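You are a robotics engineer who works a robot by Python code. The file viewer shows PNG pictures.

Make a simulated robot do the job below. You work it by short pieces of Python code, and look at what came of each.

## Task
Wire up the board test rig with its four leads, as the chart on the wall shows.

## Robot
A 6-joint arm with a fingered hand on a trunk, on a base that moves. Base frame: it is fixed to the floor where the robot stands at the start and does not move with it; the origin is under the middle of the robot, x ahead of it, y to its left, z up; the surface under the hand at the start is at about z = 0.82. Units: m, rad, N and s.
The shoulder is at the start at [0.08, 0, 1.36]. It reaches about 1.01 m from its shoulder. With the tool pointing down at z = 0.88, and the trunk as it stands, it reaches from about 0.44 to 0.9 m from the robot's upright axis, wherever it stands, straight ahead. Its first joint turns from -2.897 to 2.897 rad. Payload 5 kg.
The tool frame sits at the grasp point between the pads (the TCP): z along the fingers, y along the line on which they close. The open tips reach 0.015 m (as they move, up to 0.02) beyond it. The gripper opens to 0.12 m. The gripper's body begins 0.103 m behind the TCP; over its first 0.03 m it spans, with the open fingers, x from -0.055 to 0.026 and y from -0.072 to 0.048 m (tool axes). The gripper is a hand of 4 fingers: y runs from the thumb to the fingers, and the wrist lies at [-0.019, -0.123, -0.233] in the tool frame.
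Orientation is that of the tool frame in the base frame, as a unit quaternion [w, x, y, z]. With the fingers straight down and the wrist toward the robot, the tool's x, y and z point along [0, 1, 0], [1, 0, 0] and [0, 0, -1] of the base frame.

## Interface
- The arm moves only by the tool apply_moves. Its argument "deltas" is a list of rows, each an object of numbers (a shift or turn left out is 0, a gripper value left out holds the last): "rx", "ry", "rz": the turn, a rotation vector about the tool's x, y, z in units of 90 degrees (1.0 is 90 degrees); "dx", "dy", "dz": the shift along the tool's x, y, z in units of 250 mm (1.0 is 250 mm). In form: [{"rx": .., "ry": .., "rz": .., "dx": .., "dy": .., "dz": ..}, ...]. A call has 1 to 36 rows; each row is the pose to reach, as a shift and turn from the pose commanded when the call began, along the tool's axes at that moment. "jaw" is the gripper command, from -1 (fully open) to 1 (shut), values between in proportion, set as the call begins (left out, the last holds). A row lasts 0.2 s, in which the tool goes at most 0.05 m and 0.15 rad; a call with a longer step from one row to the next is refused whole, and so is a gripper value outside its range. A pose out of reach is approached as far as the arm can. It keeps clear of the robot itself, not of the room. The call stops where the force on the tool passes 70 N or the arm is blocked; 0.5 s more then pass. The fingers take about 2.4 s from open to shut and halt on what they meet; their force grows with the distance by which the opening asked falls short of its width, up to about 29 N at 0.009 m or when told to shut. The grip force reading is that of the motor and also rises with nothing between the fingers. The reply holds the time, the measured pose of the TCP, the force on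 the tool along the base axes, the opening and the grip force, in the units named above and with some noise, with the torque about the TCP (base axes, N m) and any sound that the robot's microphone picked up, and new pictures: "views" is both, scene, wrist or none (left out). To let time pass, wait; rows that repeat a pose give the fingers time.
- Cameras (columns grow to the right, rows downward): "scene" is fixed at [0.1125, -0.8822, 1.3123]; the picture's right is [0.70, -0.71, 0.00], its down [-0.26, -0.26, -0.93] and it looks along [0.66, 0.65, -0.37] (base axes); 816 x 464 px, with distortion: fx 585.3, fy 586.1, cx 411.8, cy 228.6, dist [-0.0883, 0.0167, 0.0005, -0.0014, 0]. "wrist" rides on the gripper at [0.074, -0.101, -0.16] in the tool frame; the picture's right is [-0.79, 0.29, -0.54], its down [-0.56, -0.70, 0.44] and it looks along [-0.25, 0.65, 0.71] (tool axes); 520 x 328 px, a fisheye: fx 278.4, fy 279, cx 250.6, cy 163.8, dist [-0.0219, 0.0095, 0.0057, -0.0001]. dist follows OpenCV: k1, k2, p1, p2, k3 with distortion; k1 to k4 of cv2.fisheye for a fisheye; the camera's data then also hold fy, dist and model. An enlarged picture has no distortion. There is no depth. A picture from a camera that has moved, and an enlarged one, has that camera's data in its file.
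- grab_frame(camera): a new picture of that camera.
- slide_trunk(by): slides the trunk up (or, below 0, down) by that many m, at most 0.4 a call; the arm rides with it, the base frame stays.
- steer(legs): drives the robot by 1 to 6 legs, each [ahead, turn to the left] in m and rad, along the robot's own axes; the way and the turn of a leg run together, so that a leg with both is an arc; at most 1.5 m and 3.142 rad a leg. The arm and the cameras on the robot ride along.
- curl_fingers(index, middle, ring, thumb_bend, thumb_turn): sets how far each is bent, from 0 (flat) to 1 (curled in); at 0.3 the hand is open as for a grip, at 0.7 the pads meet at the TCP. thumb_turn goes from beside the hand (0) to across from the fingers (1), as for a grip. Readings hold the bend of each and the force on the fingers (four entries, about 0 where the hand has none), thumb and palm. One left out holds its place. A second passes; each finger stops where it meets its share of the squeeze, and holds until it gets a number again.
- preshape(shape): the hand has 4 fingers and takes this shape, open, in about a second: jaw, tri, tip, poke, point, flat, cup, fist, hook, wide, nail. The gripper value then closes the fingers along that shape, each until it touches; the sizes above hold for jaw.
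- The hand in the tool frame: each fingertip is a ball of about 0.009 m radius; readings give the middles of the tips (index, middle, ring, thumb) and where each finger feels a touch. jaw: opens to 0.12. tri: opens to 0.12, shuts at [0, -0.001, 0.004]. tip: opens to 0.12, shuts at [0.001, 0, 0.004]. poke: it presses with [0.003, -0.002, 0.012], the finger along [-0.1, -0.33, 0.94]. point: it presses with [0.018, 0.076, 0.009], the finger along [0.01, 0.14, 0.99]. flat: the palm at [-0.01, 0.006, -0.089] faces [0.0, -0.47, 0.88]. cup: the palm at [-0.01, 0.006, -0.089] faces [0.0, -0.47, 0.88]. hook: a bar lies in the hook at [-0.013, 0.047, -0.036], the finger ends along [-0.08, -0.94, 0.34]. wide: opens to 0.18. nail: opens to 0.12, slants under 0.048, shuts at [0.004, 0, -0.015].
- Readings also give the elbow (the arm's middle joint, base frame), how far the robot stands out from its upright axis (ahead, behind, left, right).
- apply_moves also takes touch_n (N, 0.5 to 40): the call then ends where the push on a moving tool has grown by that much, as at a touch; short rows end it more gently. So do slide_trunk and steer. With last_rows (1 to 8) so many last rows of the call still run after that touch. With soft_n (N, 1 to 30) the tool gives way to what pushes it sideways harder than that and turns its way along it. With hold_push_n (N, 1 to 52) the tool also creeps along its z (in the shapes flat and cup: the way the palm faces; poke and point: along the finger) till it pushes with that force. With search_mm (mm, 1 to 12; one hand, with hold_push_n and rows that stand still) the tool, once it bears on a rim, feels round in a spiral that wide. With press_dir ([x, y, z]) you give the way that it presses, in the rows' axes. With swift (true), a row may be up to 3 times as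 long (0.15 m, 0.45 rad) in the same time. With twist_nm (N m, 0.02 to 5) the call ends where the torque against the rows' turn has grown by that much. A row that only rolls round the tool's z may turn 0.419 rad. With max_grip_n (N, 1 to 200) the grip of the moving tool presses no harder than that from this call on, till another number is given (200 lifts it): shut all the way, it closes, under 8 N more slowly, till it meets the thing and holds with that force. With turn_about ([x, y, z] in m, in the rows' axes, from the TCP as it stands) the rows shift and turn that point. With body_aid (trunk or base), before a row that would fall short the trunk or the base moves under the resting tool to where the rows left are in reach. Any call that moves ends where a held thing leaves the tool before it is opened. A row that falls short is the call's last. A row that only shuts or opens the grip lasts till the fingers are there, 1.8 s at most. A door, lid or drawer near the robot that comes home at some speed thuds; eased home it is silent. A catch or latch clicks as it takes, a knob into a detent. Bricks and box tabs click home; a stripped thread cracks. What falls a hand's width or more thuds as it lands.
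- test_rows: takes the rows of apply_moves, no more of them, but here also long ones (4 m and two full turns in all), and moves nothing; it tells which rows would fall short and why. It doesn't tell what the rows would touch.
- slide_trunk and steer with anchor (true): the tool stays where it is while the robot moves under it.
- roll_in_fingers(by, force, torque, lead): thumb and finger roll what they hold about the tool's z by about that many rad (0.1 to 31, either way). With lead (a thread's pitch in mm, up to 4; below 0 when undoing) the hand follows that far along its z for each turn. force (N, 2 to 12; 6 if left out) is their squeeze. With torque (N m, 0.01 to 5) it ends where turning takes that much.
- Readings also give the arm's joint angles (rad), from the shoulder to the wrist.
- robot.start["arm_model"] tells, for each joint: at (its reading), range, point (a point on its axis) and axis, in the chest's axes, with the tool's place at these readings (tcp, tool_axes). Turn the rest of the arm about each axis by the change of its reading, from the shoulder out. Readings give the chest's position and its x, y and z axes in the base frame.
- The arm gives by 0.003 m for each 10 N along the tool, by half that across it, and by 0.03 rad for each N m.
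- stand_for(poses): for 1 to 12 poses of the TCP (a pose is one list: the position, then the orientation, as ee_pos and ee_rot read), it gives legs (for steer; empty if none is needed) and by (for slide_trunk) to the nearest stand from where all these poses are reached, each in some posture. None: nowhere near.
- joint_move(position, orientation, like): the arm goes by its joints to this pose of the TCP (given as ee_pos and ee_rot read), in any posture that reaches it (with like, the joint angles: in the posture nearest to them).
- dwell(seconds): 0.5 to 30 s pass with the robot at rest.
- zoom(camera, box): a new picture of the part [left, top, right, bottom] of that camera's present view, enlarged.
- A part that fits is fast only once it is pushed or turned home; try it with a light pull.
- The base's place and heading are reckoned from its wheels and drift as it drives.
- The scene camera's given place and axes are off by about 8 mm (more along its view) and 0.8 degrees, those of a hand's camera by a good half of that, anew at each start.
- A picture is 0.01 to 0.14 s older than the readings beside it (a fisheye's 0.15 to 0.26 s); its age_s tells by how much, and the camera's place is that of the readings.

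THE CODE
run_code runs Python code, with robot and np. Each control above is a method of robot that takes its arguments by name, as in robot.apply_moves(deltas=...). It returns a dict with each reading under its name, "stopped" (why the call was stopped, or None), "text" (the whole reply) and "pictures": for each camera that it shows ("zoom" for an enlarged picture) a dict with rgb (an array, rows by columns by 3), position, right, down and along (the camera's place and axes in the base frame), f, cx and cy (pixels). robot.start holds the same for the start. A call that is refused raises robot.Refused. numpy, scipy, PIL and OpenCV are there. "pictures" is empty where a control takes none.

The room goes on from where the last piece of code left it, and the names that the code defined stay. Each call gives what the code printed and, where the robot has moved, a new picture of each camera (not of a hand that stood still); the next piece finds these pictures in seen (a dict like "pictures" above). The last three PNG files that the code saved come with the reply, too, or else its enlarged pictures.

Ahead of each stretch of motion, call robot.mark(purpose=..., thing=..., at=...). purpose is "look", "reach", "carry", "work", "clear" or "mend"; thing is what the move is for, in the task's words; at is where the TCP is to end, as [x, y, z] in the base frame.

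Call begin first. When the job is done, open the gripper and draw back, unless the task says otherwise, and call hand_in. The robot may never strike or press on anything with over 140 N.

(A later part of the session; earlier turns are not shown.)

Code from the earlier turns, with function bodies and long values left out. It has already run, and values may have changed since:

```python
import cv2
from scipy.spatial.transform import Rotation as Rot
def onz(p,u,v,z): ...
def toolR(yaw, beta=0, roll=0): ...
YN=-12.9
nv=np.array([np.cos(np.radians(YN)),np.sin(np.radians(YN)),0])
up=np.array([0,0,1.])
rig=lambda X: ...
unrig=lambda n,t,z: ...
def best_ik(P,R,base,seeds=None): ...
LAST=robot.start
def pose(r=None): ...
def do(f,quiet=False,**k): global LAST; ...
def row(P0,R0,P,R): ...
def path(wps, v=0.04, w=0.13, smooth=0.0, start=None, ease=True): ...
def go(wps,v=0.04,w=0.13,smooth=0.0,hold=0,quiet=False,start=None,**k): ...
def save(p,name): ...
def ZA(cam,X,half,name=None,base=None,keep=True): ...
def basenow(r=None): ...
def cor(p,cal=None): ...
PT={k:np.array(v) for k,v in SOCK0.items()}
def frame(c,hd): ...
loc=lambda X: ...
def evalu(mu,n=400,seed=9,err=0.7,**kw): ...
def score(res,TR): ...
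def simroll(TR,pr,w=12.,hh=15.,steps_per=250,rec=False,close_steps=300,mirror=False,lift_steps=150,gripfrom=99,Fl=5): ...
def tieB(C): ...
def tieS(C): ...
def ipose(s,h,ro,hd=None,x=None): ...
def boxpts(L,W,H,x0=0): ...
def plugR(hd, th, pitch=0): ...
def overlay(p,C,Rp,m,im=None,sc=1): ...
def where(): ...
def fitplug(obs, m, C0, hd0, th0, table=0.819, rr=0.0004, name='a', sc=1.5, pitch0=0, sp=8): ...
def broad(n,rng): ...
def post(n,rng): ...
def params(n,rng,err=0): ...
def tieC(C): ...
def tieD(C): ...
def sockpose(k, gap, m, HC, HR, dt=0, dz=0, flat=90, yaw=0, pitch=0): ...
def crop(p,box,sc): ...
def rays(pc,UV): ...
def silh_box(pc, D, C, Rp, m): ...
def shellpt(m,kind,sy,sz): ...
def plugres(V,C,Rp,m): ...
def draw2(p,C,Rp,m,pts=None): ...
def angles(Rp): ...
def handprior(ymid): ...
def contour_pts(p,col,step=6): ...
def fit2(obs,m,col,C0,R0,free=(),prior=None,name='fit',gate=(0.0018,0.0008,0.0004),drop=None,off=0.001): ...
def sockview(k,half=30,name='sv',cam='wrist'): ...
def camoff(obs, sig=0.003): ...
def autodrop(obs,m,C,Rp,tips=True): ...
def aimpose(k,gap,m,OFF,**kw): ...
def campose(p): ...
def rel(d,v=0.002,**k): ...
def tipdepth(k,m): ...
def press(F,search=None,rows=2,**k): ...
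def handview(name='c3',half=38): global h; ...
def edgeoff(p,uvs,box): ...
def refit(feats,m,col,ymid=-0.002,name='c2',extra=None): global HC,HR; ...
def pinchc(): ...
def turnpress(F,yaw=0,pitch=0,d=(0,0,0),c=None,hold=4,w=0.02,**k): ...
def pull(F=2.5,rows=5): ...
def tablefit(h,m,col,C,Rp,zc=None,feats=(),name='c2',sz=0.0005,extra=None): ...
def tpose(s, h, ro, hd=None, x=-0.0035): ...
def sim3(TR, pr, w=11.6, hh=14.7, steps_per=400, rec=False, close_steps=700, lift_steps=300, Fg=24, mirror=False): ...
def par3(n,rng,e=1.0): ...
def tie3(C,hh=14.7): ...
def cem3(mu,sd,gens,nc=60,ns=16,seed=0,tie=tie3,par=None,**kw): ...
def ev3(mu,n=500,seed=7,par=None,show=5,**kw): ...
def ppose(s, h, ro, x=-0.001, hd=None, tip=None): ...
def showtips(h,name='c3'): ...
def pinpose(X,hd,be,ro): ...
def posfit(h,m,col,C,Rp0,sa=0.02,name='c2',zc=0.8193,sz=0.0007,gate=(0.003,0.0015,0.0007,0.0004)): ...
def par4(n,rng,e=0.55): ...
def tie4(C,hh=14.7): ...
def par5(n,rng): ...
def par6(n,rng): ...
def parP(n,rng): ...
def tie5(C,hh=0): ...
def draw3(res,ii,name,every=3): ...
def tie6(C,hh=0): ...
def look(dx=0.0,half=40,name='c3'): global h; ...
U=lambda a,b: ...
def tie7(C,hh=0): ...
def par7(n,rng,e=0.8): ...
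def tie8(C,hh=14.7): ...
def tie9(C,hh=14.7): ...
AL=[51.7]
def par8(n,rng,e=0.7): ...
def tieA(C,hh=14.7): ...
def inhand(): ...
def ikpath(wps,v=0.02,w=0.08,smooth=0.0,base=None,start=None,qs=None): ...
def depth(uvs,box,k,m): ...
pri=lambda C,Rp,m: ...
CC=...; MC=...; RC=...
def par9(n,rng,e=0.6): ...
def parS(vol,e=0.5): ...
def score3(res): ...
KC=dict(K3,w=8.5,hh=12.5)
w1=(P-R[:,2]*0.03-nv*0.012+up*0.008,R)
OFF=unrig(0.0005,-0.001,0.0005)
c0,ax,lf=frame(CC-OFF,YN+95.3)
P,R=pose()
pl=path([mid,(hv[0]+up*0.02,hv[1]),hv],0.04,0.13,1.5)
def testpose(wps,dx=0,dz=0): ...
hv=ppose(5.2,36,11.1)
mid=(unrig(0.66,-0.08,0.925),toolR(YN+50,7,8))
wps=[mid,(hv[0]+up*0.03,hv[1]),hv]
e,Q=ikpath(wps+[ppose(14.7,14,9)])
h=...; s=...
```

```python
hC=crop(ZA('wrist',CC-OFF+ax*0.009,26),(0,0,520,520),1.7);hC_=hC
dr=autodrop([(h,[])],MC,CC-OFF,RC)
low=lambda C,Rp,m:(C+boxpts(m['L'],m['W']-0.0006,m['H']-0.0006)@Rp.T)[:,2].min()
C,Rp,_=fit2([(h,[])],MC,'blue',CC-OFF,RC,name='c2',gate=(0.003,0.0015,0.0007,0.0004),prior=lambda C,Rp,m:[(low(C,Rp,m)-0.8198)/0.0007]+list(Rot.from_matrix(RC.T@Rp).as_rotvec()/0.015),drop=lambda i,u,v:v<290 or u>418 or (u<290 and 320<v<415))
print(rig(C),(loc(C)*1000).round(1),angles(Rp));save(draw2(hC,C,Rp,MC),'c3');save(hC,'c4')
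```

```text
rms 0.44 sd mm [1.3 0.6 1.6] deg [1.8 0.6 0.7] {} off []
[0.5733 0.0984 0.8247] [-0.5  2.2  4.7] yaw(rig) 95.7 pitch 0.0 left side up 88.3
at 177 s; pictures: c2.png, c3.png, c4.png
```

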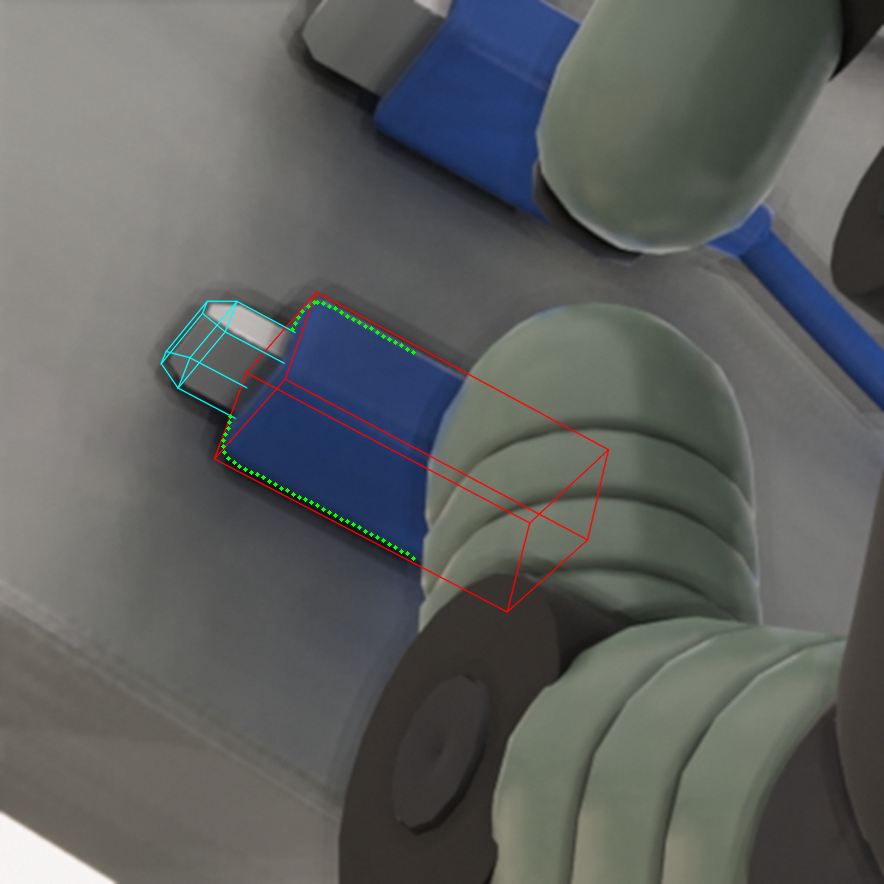

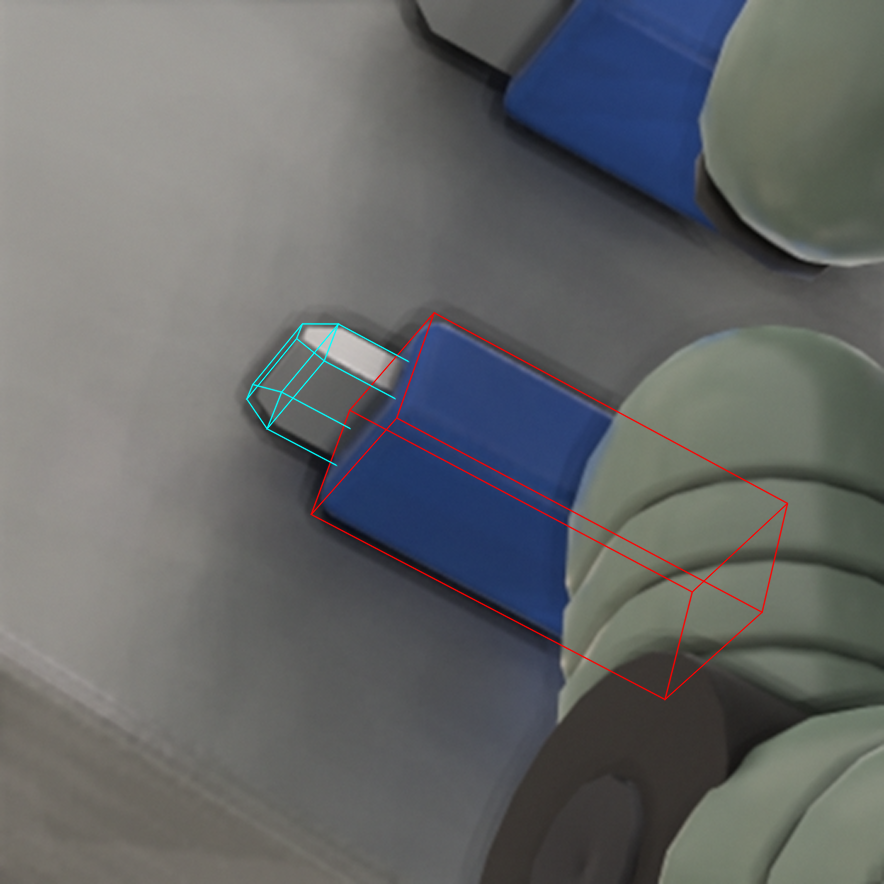

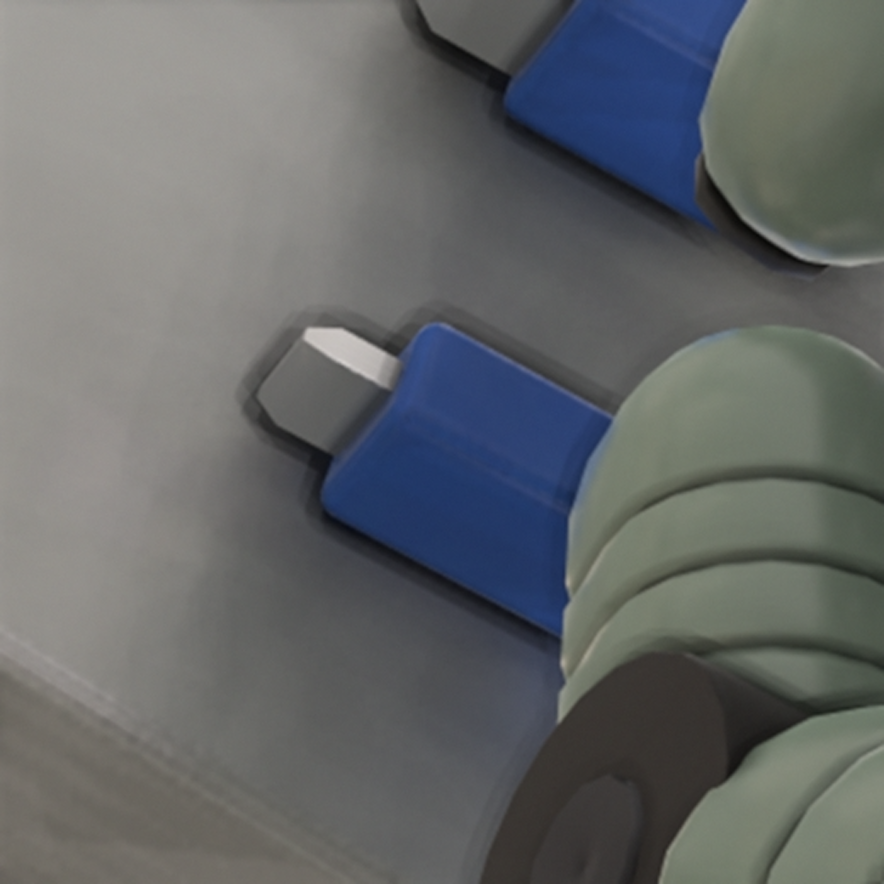

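```python
cN=c0+lf*0.003-ax*0.0005+up*0.0058;c0,ax,lf=frame(cN,YN+95.4);IT2=np.array([0.0048,0.013,-0.0145])
cur=campose(h);w1=ppose(4.2,25.5,11.1,x=-0.002)
robot.mark(purpose='work',thing='small plug of the blue lead (turn it flat)',at=[float(x) for x in ppose(14,15,9)[0]])
go([w1],v=0.004,start=cur,quiet=True)
go([ppose(4.2,17,11.1,x=-0.002)],v=0.0012,start=w1,touch_n=2.0)
h=crop(ZA('wrist',cN+up*0.004,34),(0,0,520,520),1.7);showtips(h);print(LAST['finger forces'],LAST['fingertips'][::3])
s=ZA('scene',cN+up*0.012,26);save(s,'s')
```

```text
t 180.1 stop stopped in row 7: the force on the tool changed by as much as was asked; the commanded pose now lies on the row's line, as far along as the tool got rig [0.5647 0.093  0.823 ] F(rig) [-0.6  0.1  3.8] M [0.05, -0.01, 0.01] open 0.0072 grip 0.1 q [0.243, -0.26, 0.0, 2.227, 0.201, -1.136, -0.079]
   > touch: [[0.0107, 0.0075, -0.0067], -, -, -]
   > joints allow a turn about the tool's z of: [1.571, -1.571]
   > stopped in row 7: the force on the tool changed by as much as was asked; the commanded pose now lies on the row's line, as far along as the tool got
tip x,s,h [-1.  -2.6 21.4]
tip x,s,h [-3.1 24.1 18.3]
[3.2, 0.1, 0.0, 0.1, 0.0, 0.0] [[0.0053, 0.0129, -0.0135], [0.0034, -0.0139, -0.016]]
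at 180 s; pictures: scene, wrist, c3.png, s.png
```

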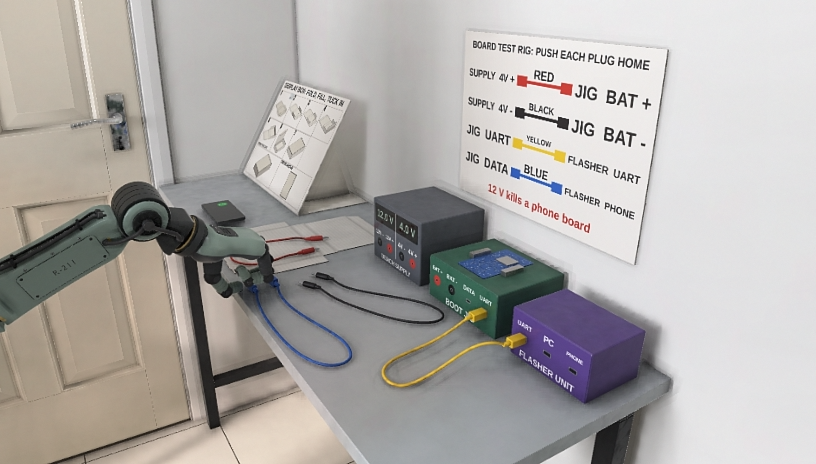

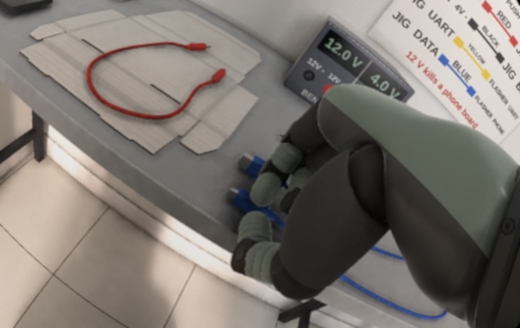

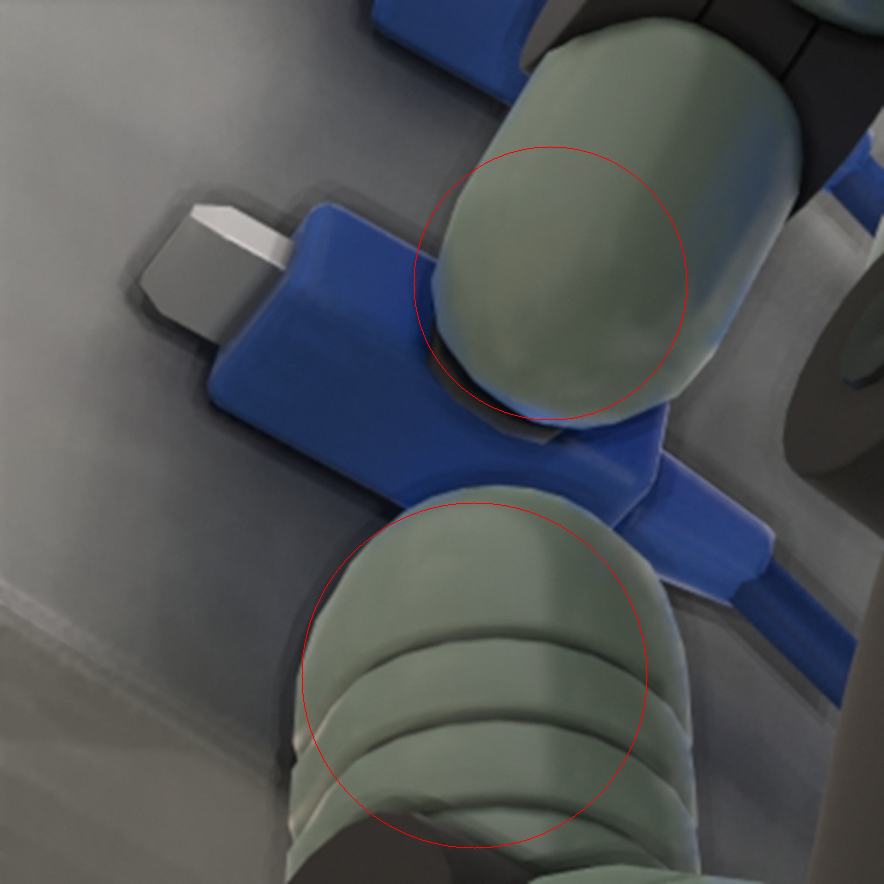

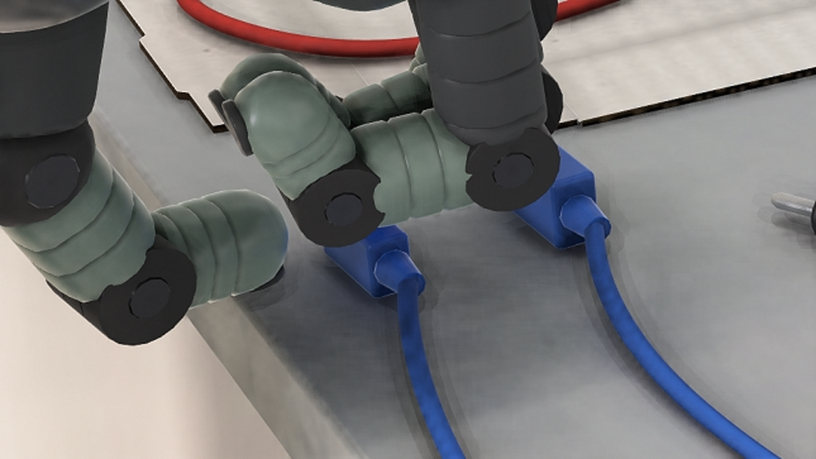

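```python
def bright(p,g=0.6):
    q=dict(p);a_=p['rgb'].astype(np.float32)/255;b_=cv2.GaussianBlur(a_,(0,0),12);q['rgb']=(np.clip((b_+2.2*(a_-b_)).clip(0,1)**g,0,1)*255).astype(np.uint8);return q
C,Rp,x=fitplug([(h,[((1,1,1),(325,204)),((1,-1,-1),(210,392)),((-1,1,1),(668,402)),((-1,1,-1),(655,478))])],MC,cN,YN+95.4,0,name='a',sc=1)
save(draw2(bright(h),C,Rp,MC),'c3');pc=cor(h)
for uv in [(437,368),(545,441)]: print('nail',((loc(onz(pc,*uv,C[2]+0.00625))-loc(C))*1000).round(1))
```

```text
loc [-1.7 -5.4  6. ] hd 78.8 th -7.2 pitch -1.5 rms 0.38
nail [3.  4.2 6.2]
nail [-4.9  5.2  6.2]
at 180 s; pictures: a.png, c3.png
```

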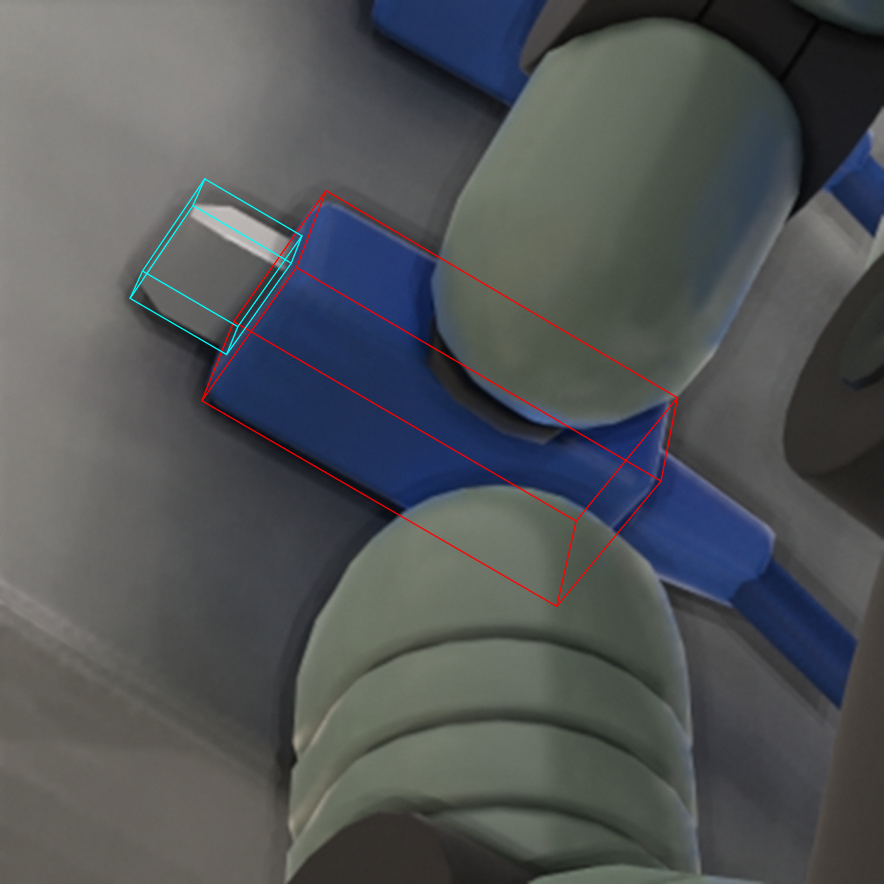

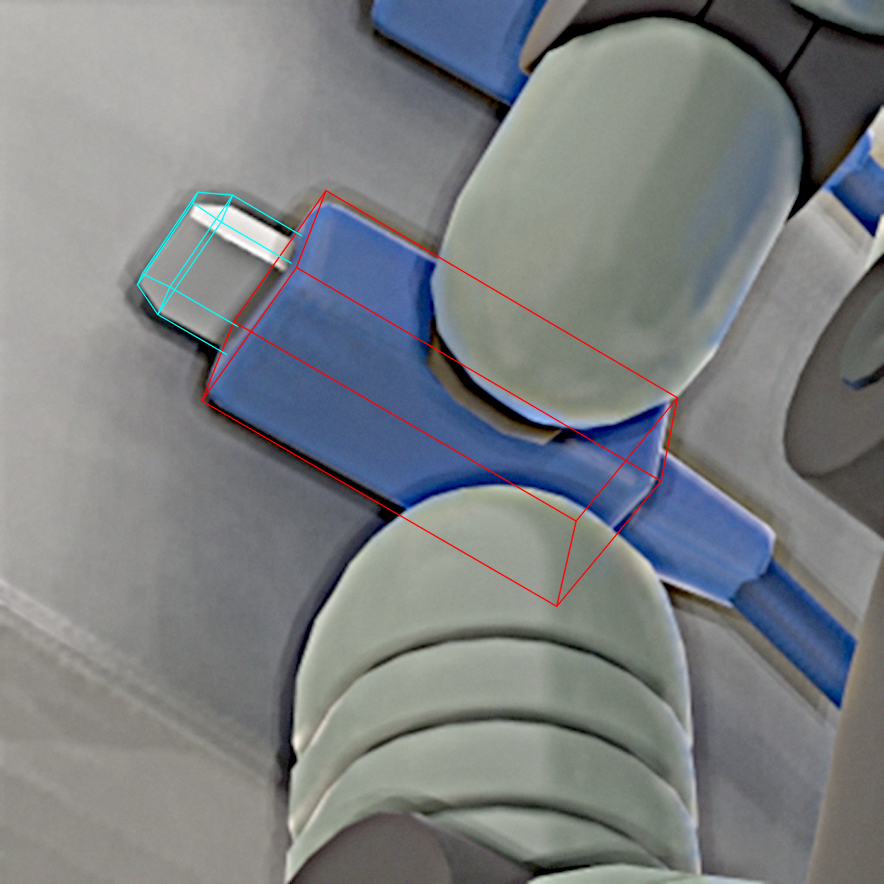

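```python
P,R=pose();w1=(P+up*0.0026-lf*0.001,R);w2=(P+up*0.0026-lf*0.0045,R)
go([w1,w2],v=0.002,quiet=True)
go([(w2[0]-up*0.005,R)],v=0.001,start=w2,touch_n=1.6)
h=crop(ZA('wrist',cN+up*0.004-lf*0.003,34),(0,0,520,520),1.7);print(LAST['finger forces'],LAST['fingertips'][::3])
save(bright(h),'c3');s=ZA('scene',cN+up*0.012,26);save(s,'s')
```

```text
t 182.7 stop stopped in row 4: the force on the tool changed by as much as was asked; the commanded pose now lies on the row's line, as far along as the tool got rig [0.5716 0.0937 0.8255] F(rig) [0.4 0.9 0.1] M [-0.01, 0.02, -0.02] open 0.008 grip 0.0 q [0.239, -0.244, 0.0, 2.217, 0.197, -1.141, -0.075]
   > touch: [[0.0025, 0.0064, -0.0071], -, -, -]
   > joints allow a turn about the tool's z of: [1.571, -1.571]
   > stopped in row 4: the force on the tool changed by as much as was asked; the commanded pose now lies on the row's line, as far along as the tool got
[0.5, 0.1, 0.0, 0.1, 0.0, 0.0] [[0.0057, 0.0131, -0.0149], [0.0034, -0.0139, -0.016]]
at 183 s; pictures: scene, wrist, c3.png, s.png
```

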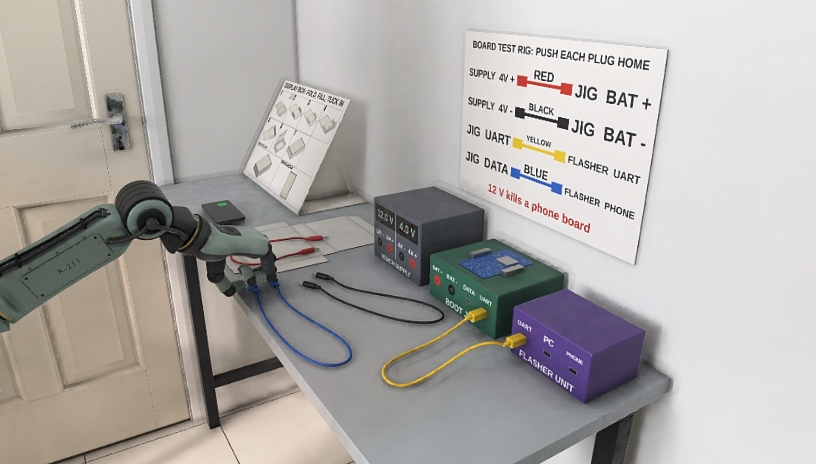

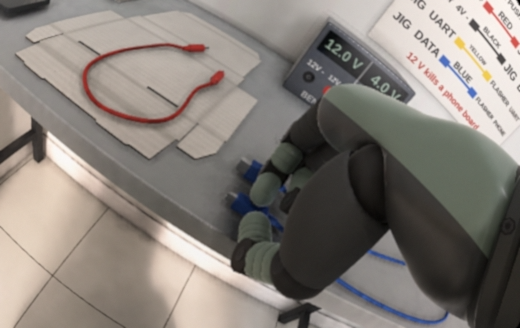

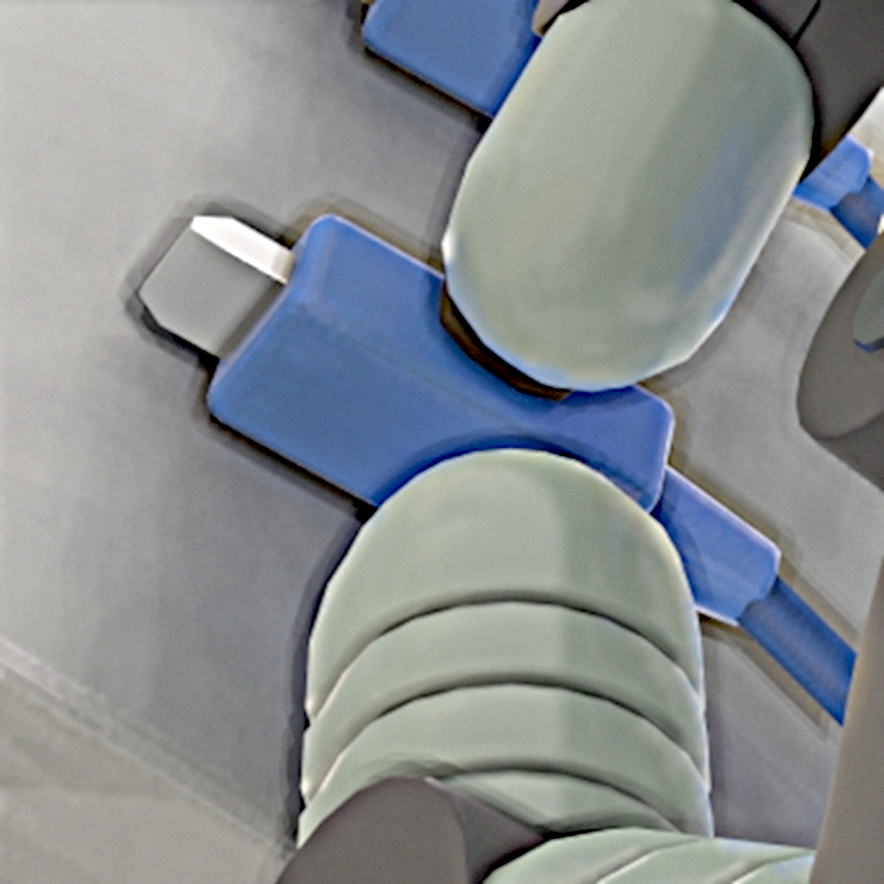

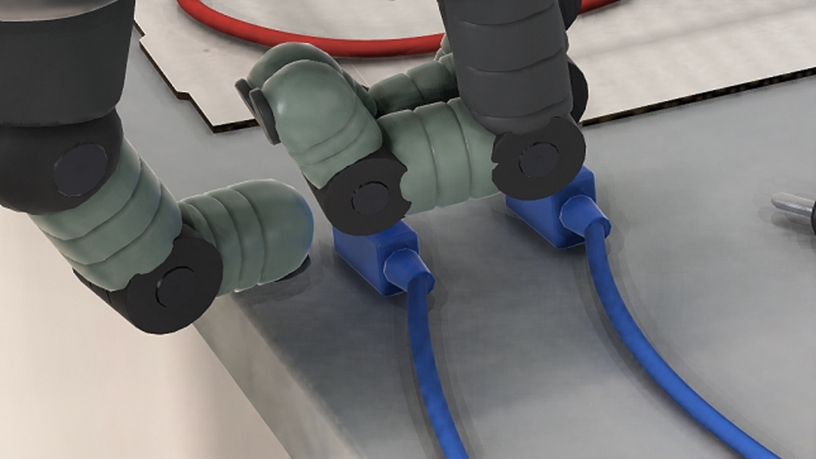

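```python
AL[0]=55.8
T=np.array([[3.8,20.6,11.1,9.85],[5.4,20.7,11.1,9.85],[6.0,19.4,11.1,9.85],[9.5,18.3,11.5,9.85],[14.5,14.2,8.9,9.85]])
res,ok,pr=ev3(T,n=300,par=parS(0.6,0.6),show=0,**KC)
if ok.mean()>0.7:
    cur=ppose(*T[0,:3]);wps=[ppose(*t[:3]) for t in T[1:]]
    go(wps,v=0.0013,w=0.03,start=cur);cur=wps[-1]
    h=crop(ZA('wrist',pinchc()-up*0.006+ax*0.004,34),(0,0,520,520),1.7);save(bright(h),'c3');print(LAST['finger forces'],LAST['fingertips'][::3],LAST.get('touch'));s=ZA('scene',cN+up*0.012,26);save(s,'s')
```

```text
ok 0.85 held 0.8933333333333333 [ 0  2  0  0  5 54 76 92 39  0] peak [21.2765 28.9829] tab [ 1.813  12.6192]
{'mp': 0.02, 'mn': 0.2, 'mt': 0.12, 'tau': 0.08, 'tau0': 0.0, 'kx': -0.07, 'g': -0.04, 'kz': 0.2, 'ri': 0.0, 'rt': 0.15, 'ai': -0.34, 'bi': -0.02, 'at': -0.21, 'bt': 0.06, 'si': 0.0, 'st': -0.04, 'dz': 0.16, 'sh': 0.04, 'es': 0.01, 'eh': 0.12, 'dm': -0.12}
t 185.4 stop None rig [0.5815 0.0937 0.8213] F(rig) [0.3 0.4 3.9] M [0.0, -0.11, -0.02] open 0.0084 grip 0.1 q [0.234, -0.204, 0.0, 2.185, 0.187, -1.178, -0.061]
   > touch: [[0.0009, 0.0328, -0.0124], -, -, -]
   > joints allow a turn about the tool's z of: [1.571, -1.571]
[4.9, 0.0, 0.0, 0.0, 0.1, 0.0] [[0.0051, 0.0139, -0.0139], [0.0034, -0.0139, -0.016]] [[0.0009, 0.0328, -0.0124], None, None, None]
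at 186 s; pictures: scene, wrist, c3.png, s.png
```

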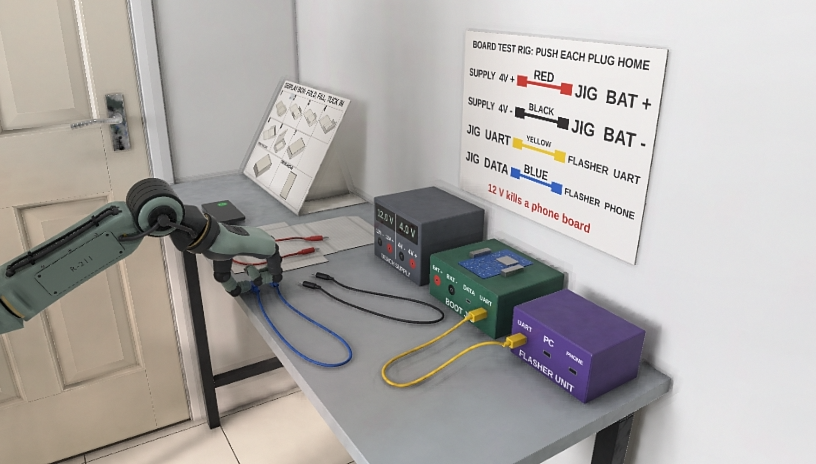

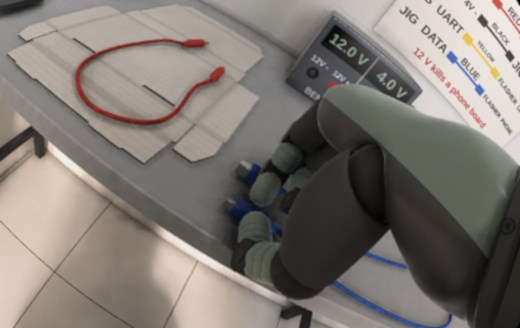

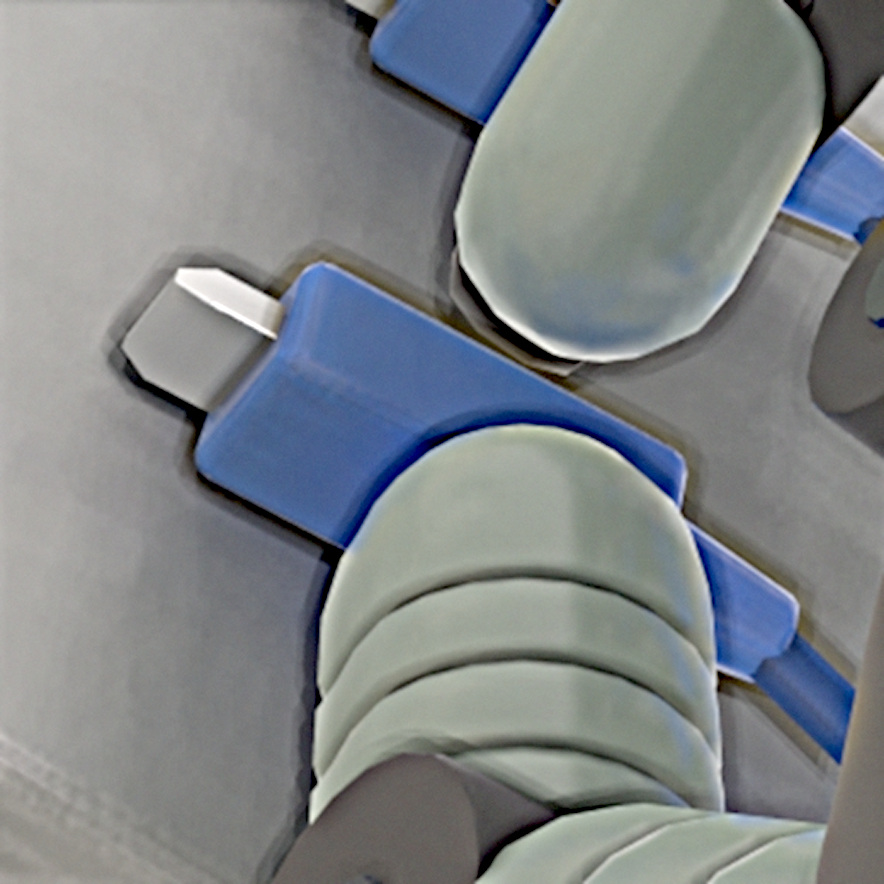

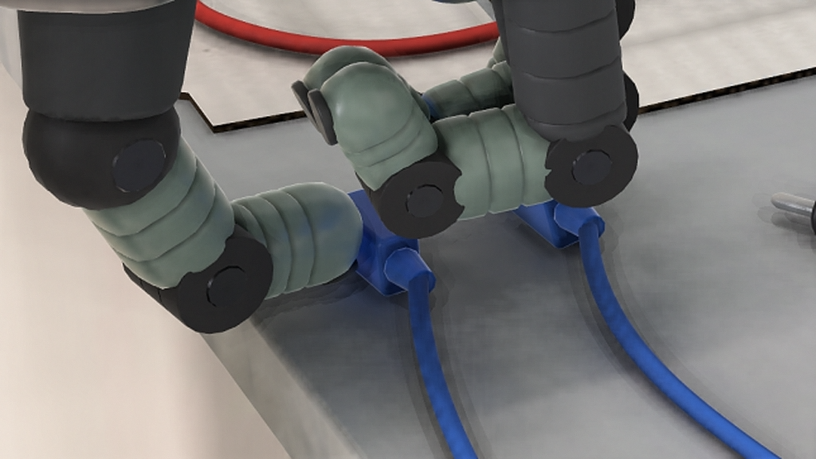

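```python
robot.mark(purpose='mend',thing='small plug of the blue lead',at=[float(x) for x in ppose(3,15,6)[0]])
w1=ppose(12.8,14.6,8.0);go([w1],v=0.002,w=0.03,start=cur,quiet=True)
do(robot.apply_moves,deltas=[{}]*2,jaw=1,max_grip_n=2.5);print(LAST['finger forces'])
w2=ppose(2.0,15.0,8.0);go([w2],v=0.003,start=w1,quiet=True)
do(robot.apply_moves,deltas=[{}]*1,jaw=0.866,quiet=True)
w3=ppose(1.0,23.5,10);go([w3],v=0.003,w=0.03,start=w2);cur=w3
h=crop(ZA('wrist',pinchc()-up*0.012+ax*0.004,34),(0,0,520,520),1.7);print(LAST['finger forces'],LAST['fingertips'][::3])
save(bright(h),'c3');s=ZA('scene',cN+up*0.012,26);save(s,'s')
```

```text
t 187.3 stop None rig [0.5782 0.0936 0.8218] F(rig) [0.3 1.2 3.6] M [0.0, -0.07, -0.02] open 0.0045 grip 2.7 q [0.234, -0.195, 0.0, 2.189, 0.183, -1.208, -0.061]
   > mean force: [-0.18, 0.33, 3.38]
   > touch: [[0.0029, 0.0039, -0.0089], -, -, [-0.0004, -0.005, -0.0097]]
   > joints allow a turn about the tool's z of: [1.571, -1.571]
[5.7, 0.1, 0.1, 0.0, 1.8, 0.1]
t 191.1 stop None rig [0.5678 0.0933 0.8284] F(rig) [-0.4 -0.3  0.1] M [-0.01, -0.01, -0.05] open 0.0083 grip 0.0 q [0.241, -0.236, 0.0, 2.231, 0.195, -1.185, -0.072]
   > joints allow a turn about the tool's z of: [1.571, -1.571]
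[0.0, 0.0, 0.1, 0.1, 0.0, 0.0] [[0.0047, 0.0128, -0.0146], [0.0023, -0.014, -0.0168]]
at 191 s; pictures: scene, wrist, c3.png, s.png
```

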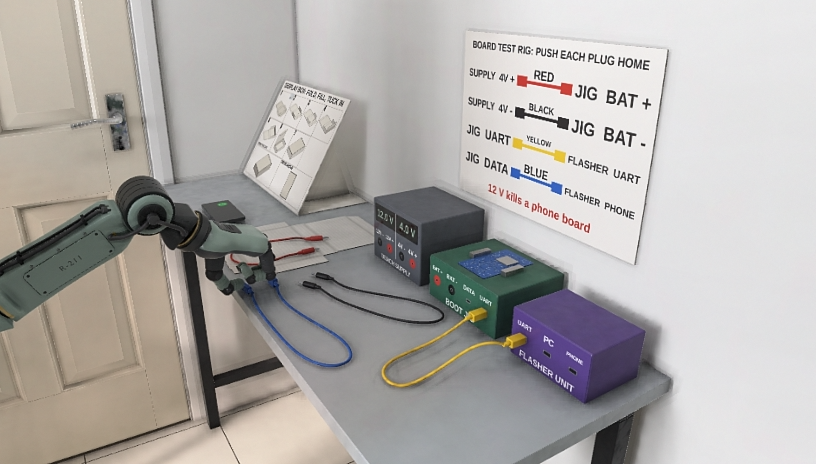

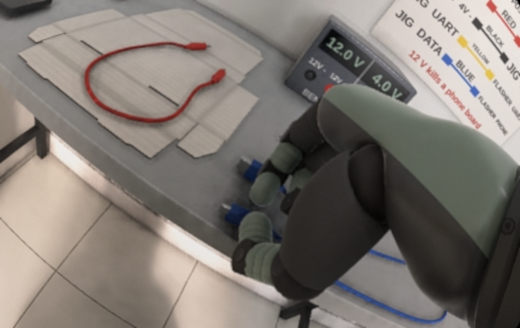

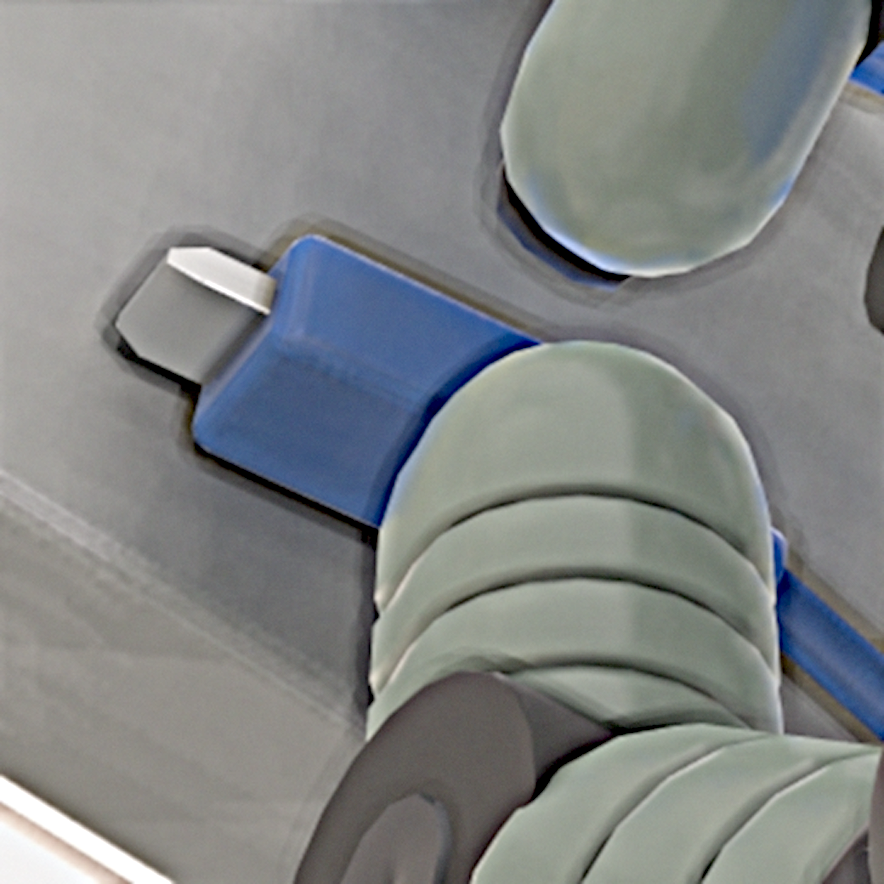

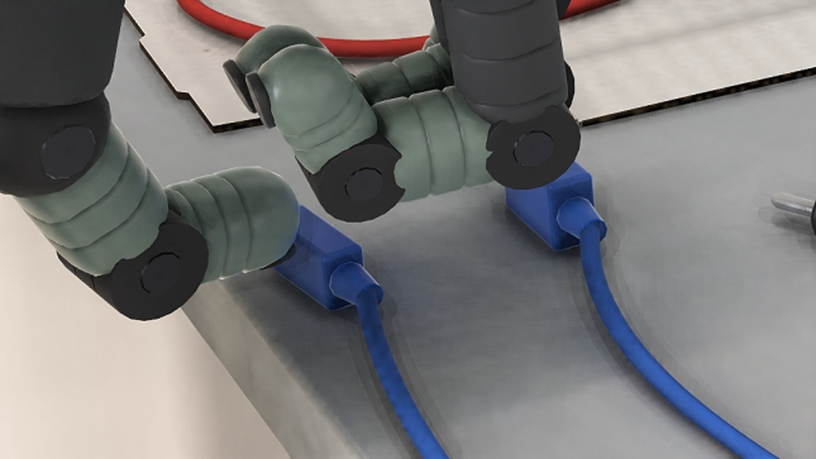

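```python
zb=crop(ZA('scene',unrig(0.572,0.098,0.827),14),(0,0,816,459),1.5)
Cs,Rs,_=fit2([(zb,[])],MC,'blue',CC-nv*0.011,plugR(YN+101,0),name='fit',gate=(0.003,0.0015,0.0007,0.0004),prior=lambda C,Rp,m:[(C[2]-0.8258)/0.0002,Rp[2,0]/0.01,Rp[2,2]/0.01]);print(rig(Cs),angles(Rs))
pc=cor(h);P,R=campose(h);zn=(P+R@np.array([0.0045,0.006,-0.0071]))[2]
N_=[onz(pc,*uv,zn) for uv in [(503,222),(612,284)]];E_=[onz(pc,*uv,zn-0.0028) for uv in [(325,238),(535,343)]];L_=[onz(pc,*uv,zn-0.0028) for uv in [(280,340),(420,412)]]
a_=E_[0]-E_[1];print('heading',np.degrees(np.arctan2(a_[1],a_[0]))-YN,[(loc(x_)*1000).round(1) for x_ in N_+E_+L_])
```

```text
rms 0.63 sd mm [0.2 0.4 0.2] deg [0.8 0.5 0.6] {} off []
[0.5658 0.0968 0.8258] yaw(rig) 98.6 pitch -1.1 left side up 88.4
heading 98.2551771886757 [array([ 2. , -2.2, 16.8]), array([-5.7, -2.1, 16.8]), array([11.3,  3.2, 14. ]), array([-2.9,  2.5, 14. ]), array([11.9, 11.6, 14. ]), array([ 2.7, 11.3, 14. ])]
at 191 s; pictures: fit.png
```

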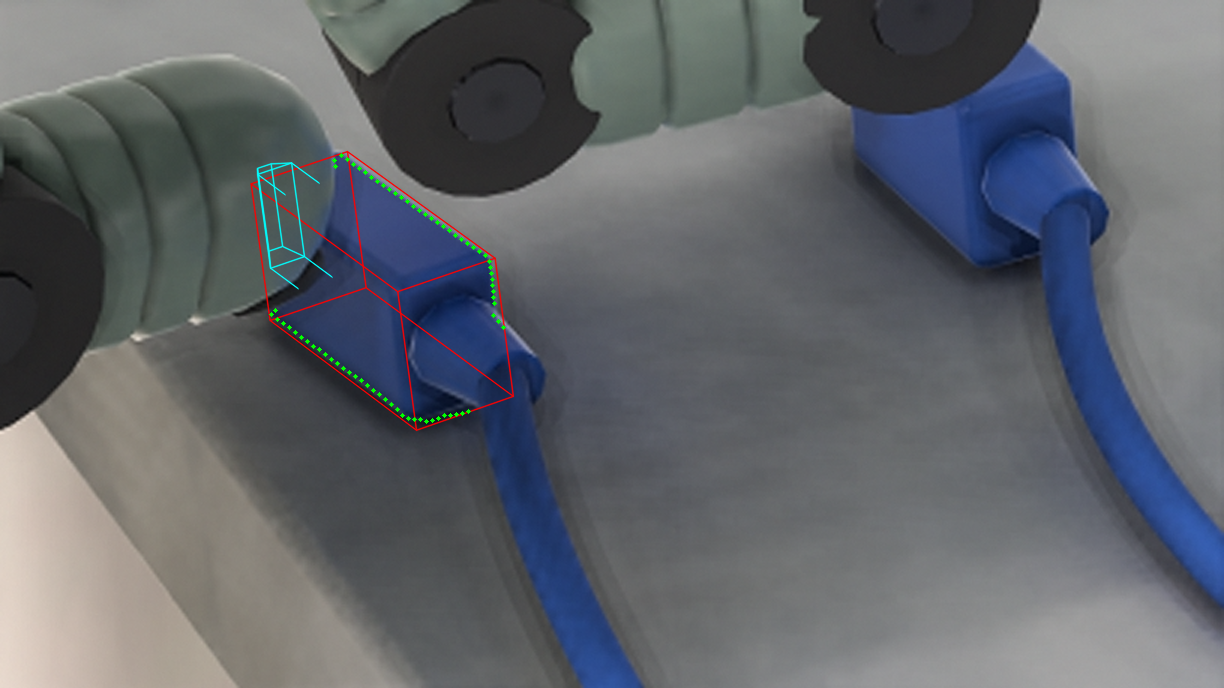

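```python
Pcur=cur
c0,ax,lf=frame(c0+lf*(0.008+0.0057-0.001),YN+98.4)
w1=ppose(5.4,23.3,11.1,x=-0.0015);go([w1],v=0.003,w=0.03,start=cur,quiet=True)
go([ppose(5.4,17,11.1,x=-0.0015)],v=0.001,start=w1,touch_n=1.6)
h=crop(ZA('wrist',pinchc()-up*0.009+ax*0.004,34),(0,0,520,520),1.7);print(LAST['finger forces'],LAST['fingertips'][::3])
save(bright(h),'c3')
```

```text
t 194.4 stop stopped in row 7: the force on the tool changed by as much as was asked; the commanded pose now lies on the row's line, as far along as the tool got rig [0.5595 0.0918 0.8254] F(rig) [-1.5  1.4  1.3] M [0.02, 0.01, 0.03] open 0.0082 grip 0.1 q [0.278, -0.265, 0.0, 2.232, 0.271, -1.154, -0.166]
   > touch: [[0.0002, 0.0054, -0.0072], -, -, -]
   > joints allow a turn about the tool's z of: [1.571, -1.571]
   > stopped in row 7: the force on the tool changed by as much as was asked; the commanded pose now lies on the row's line, as far along as the tool got
[1.5, 0.1, 0.0, 0.1, 0.0, 0.0] [[0.0047, 0.0128, -0.0146], [0.0023, -0.014, -0.0168]]
at 194 s; pictures: scene, wrist, c3.png
```

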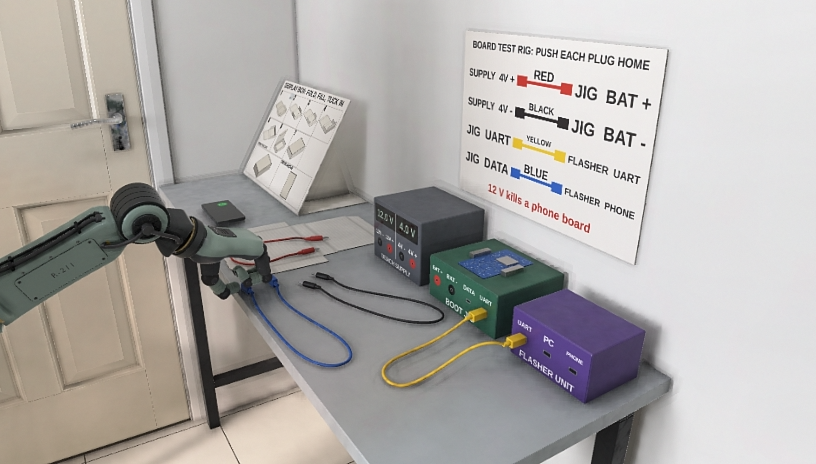

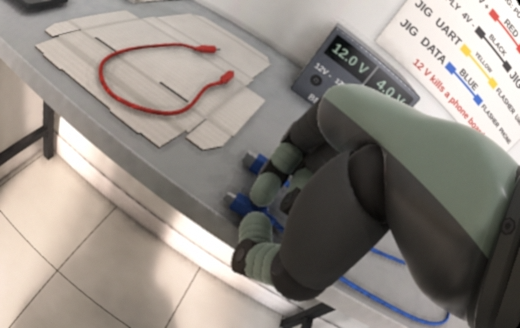

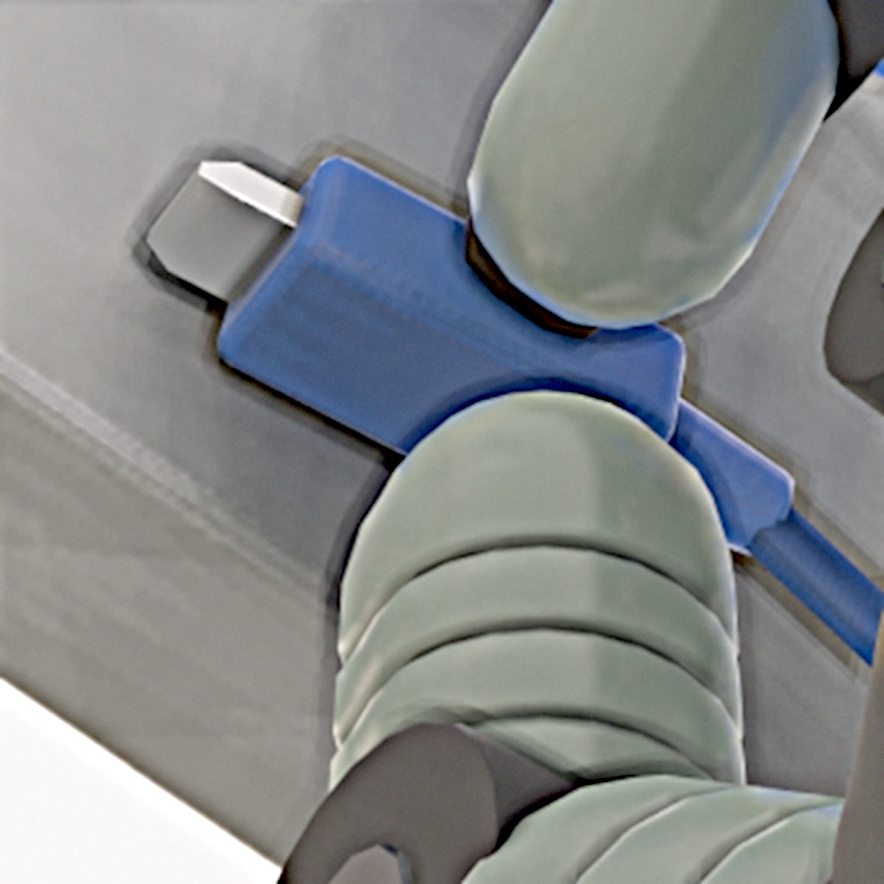

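```python
T=np.array([[4.9,20.1,11.1,10],[6.0,19.4,11.1,10],[9.5,18.3,11.5,10],[14.5,14.2,8.9,10]])
cur=ppose(*T[0,:3]);wps=[ppose(*t[:3]) for t in T[1:]]
go(wps,v=0.0013,w=0.03,start=cur);cur=wps[-1]
def look2(name='c3',half=34):
    global h
    h=crop(ZA('wrist',pinchc()-up*0.007+pose()[1][:,0]*0.004,half),(0,0,520,520),1.7);save(bright(h),name);print(LAST['finger forces'],LAST['fingertips'][::3],LAST.get('touch'))
look2();s=ZA('scene',cN+up*0.012,26);save(s,'s')
```

```text
t 196.9 stop None rig [0.568  0.0929 0.8184] F(rig) [ 0.6  0.5 -0.1] M [-0.02, 0.02, 0.02] open 0.0094 grip 0.0 q [0.269, -0.225, 0.0, 2.199, 0.251, -1.196, -0.145]
   > joints allow a turn about the tool's z of: [1.571, -1.571]
[0.1, 0.0, 0.0, 0.0, 0.1, 0.0] [[0.0057, 0.0159, -0.0145], [0.0023, -0.0151, -0.0168]] None
at 197 s; pictures: scene, wrist, c3.png, s.png
```

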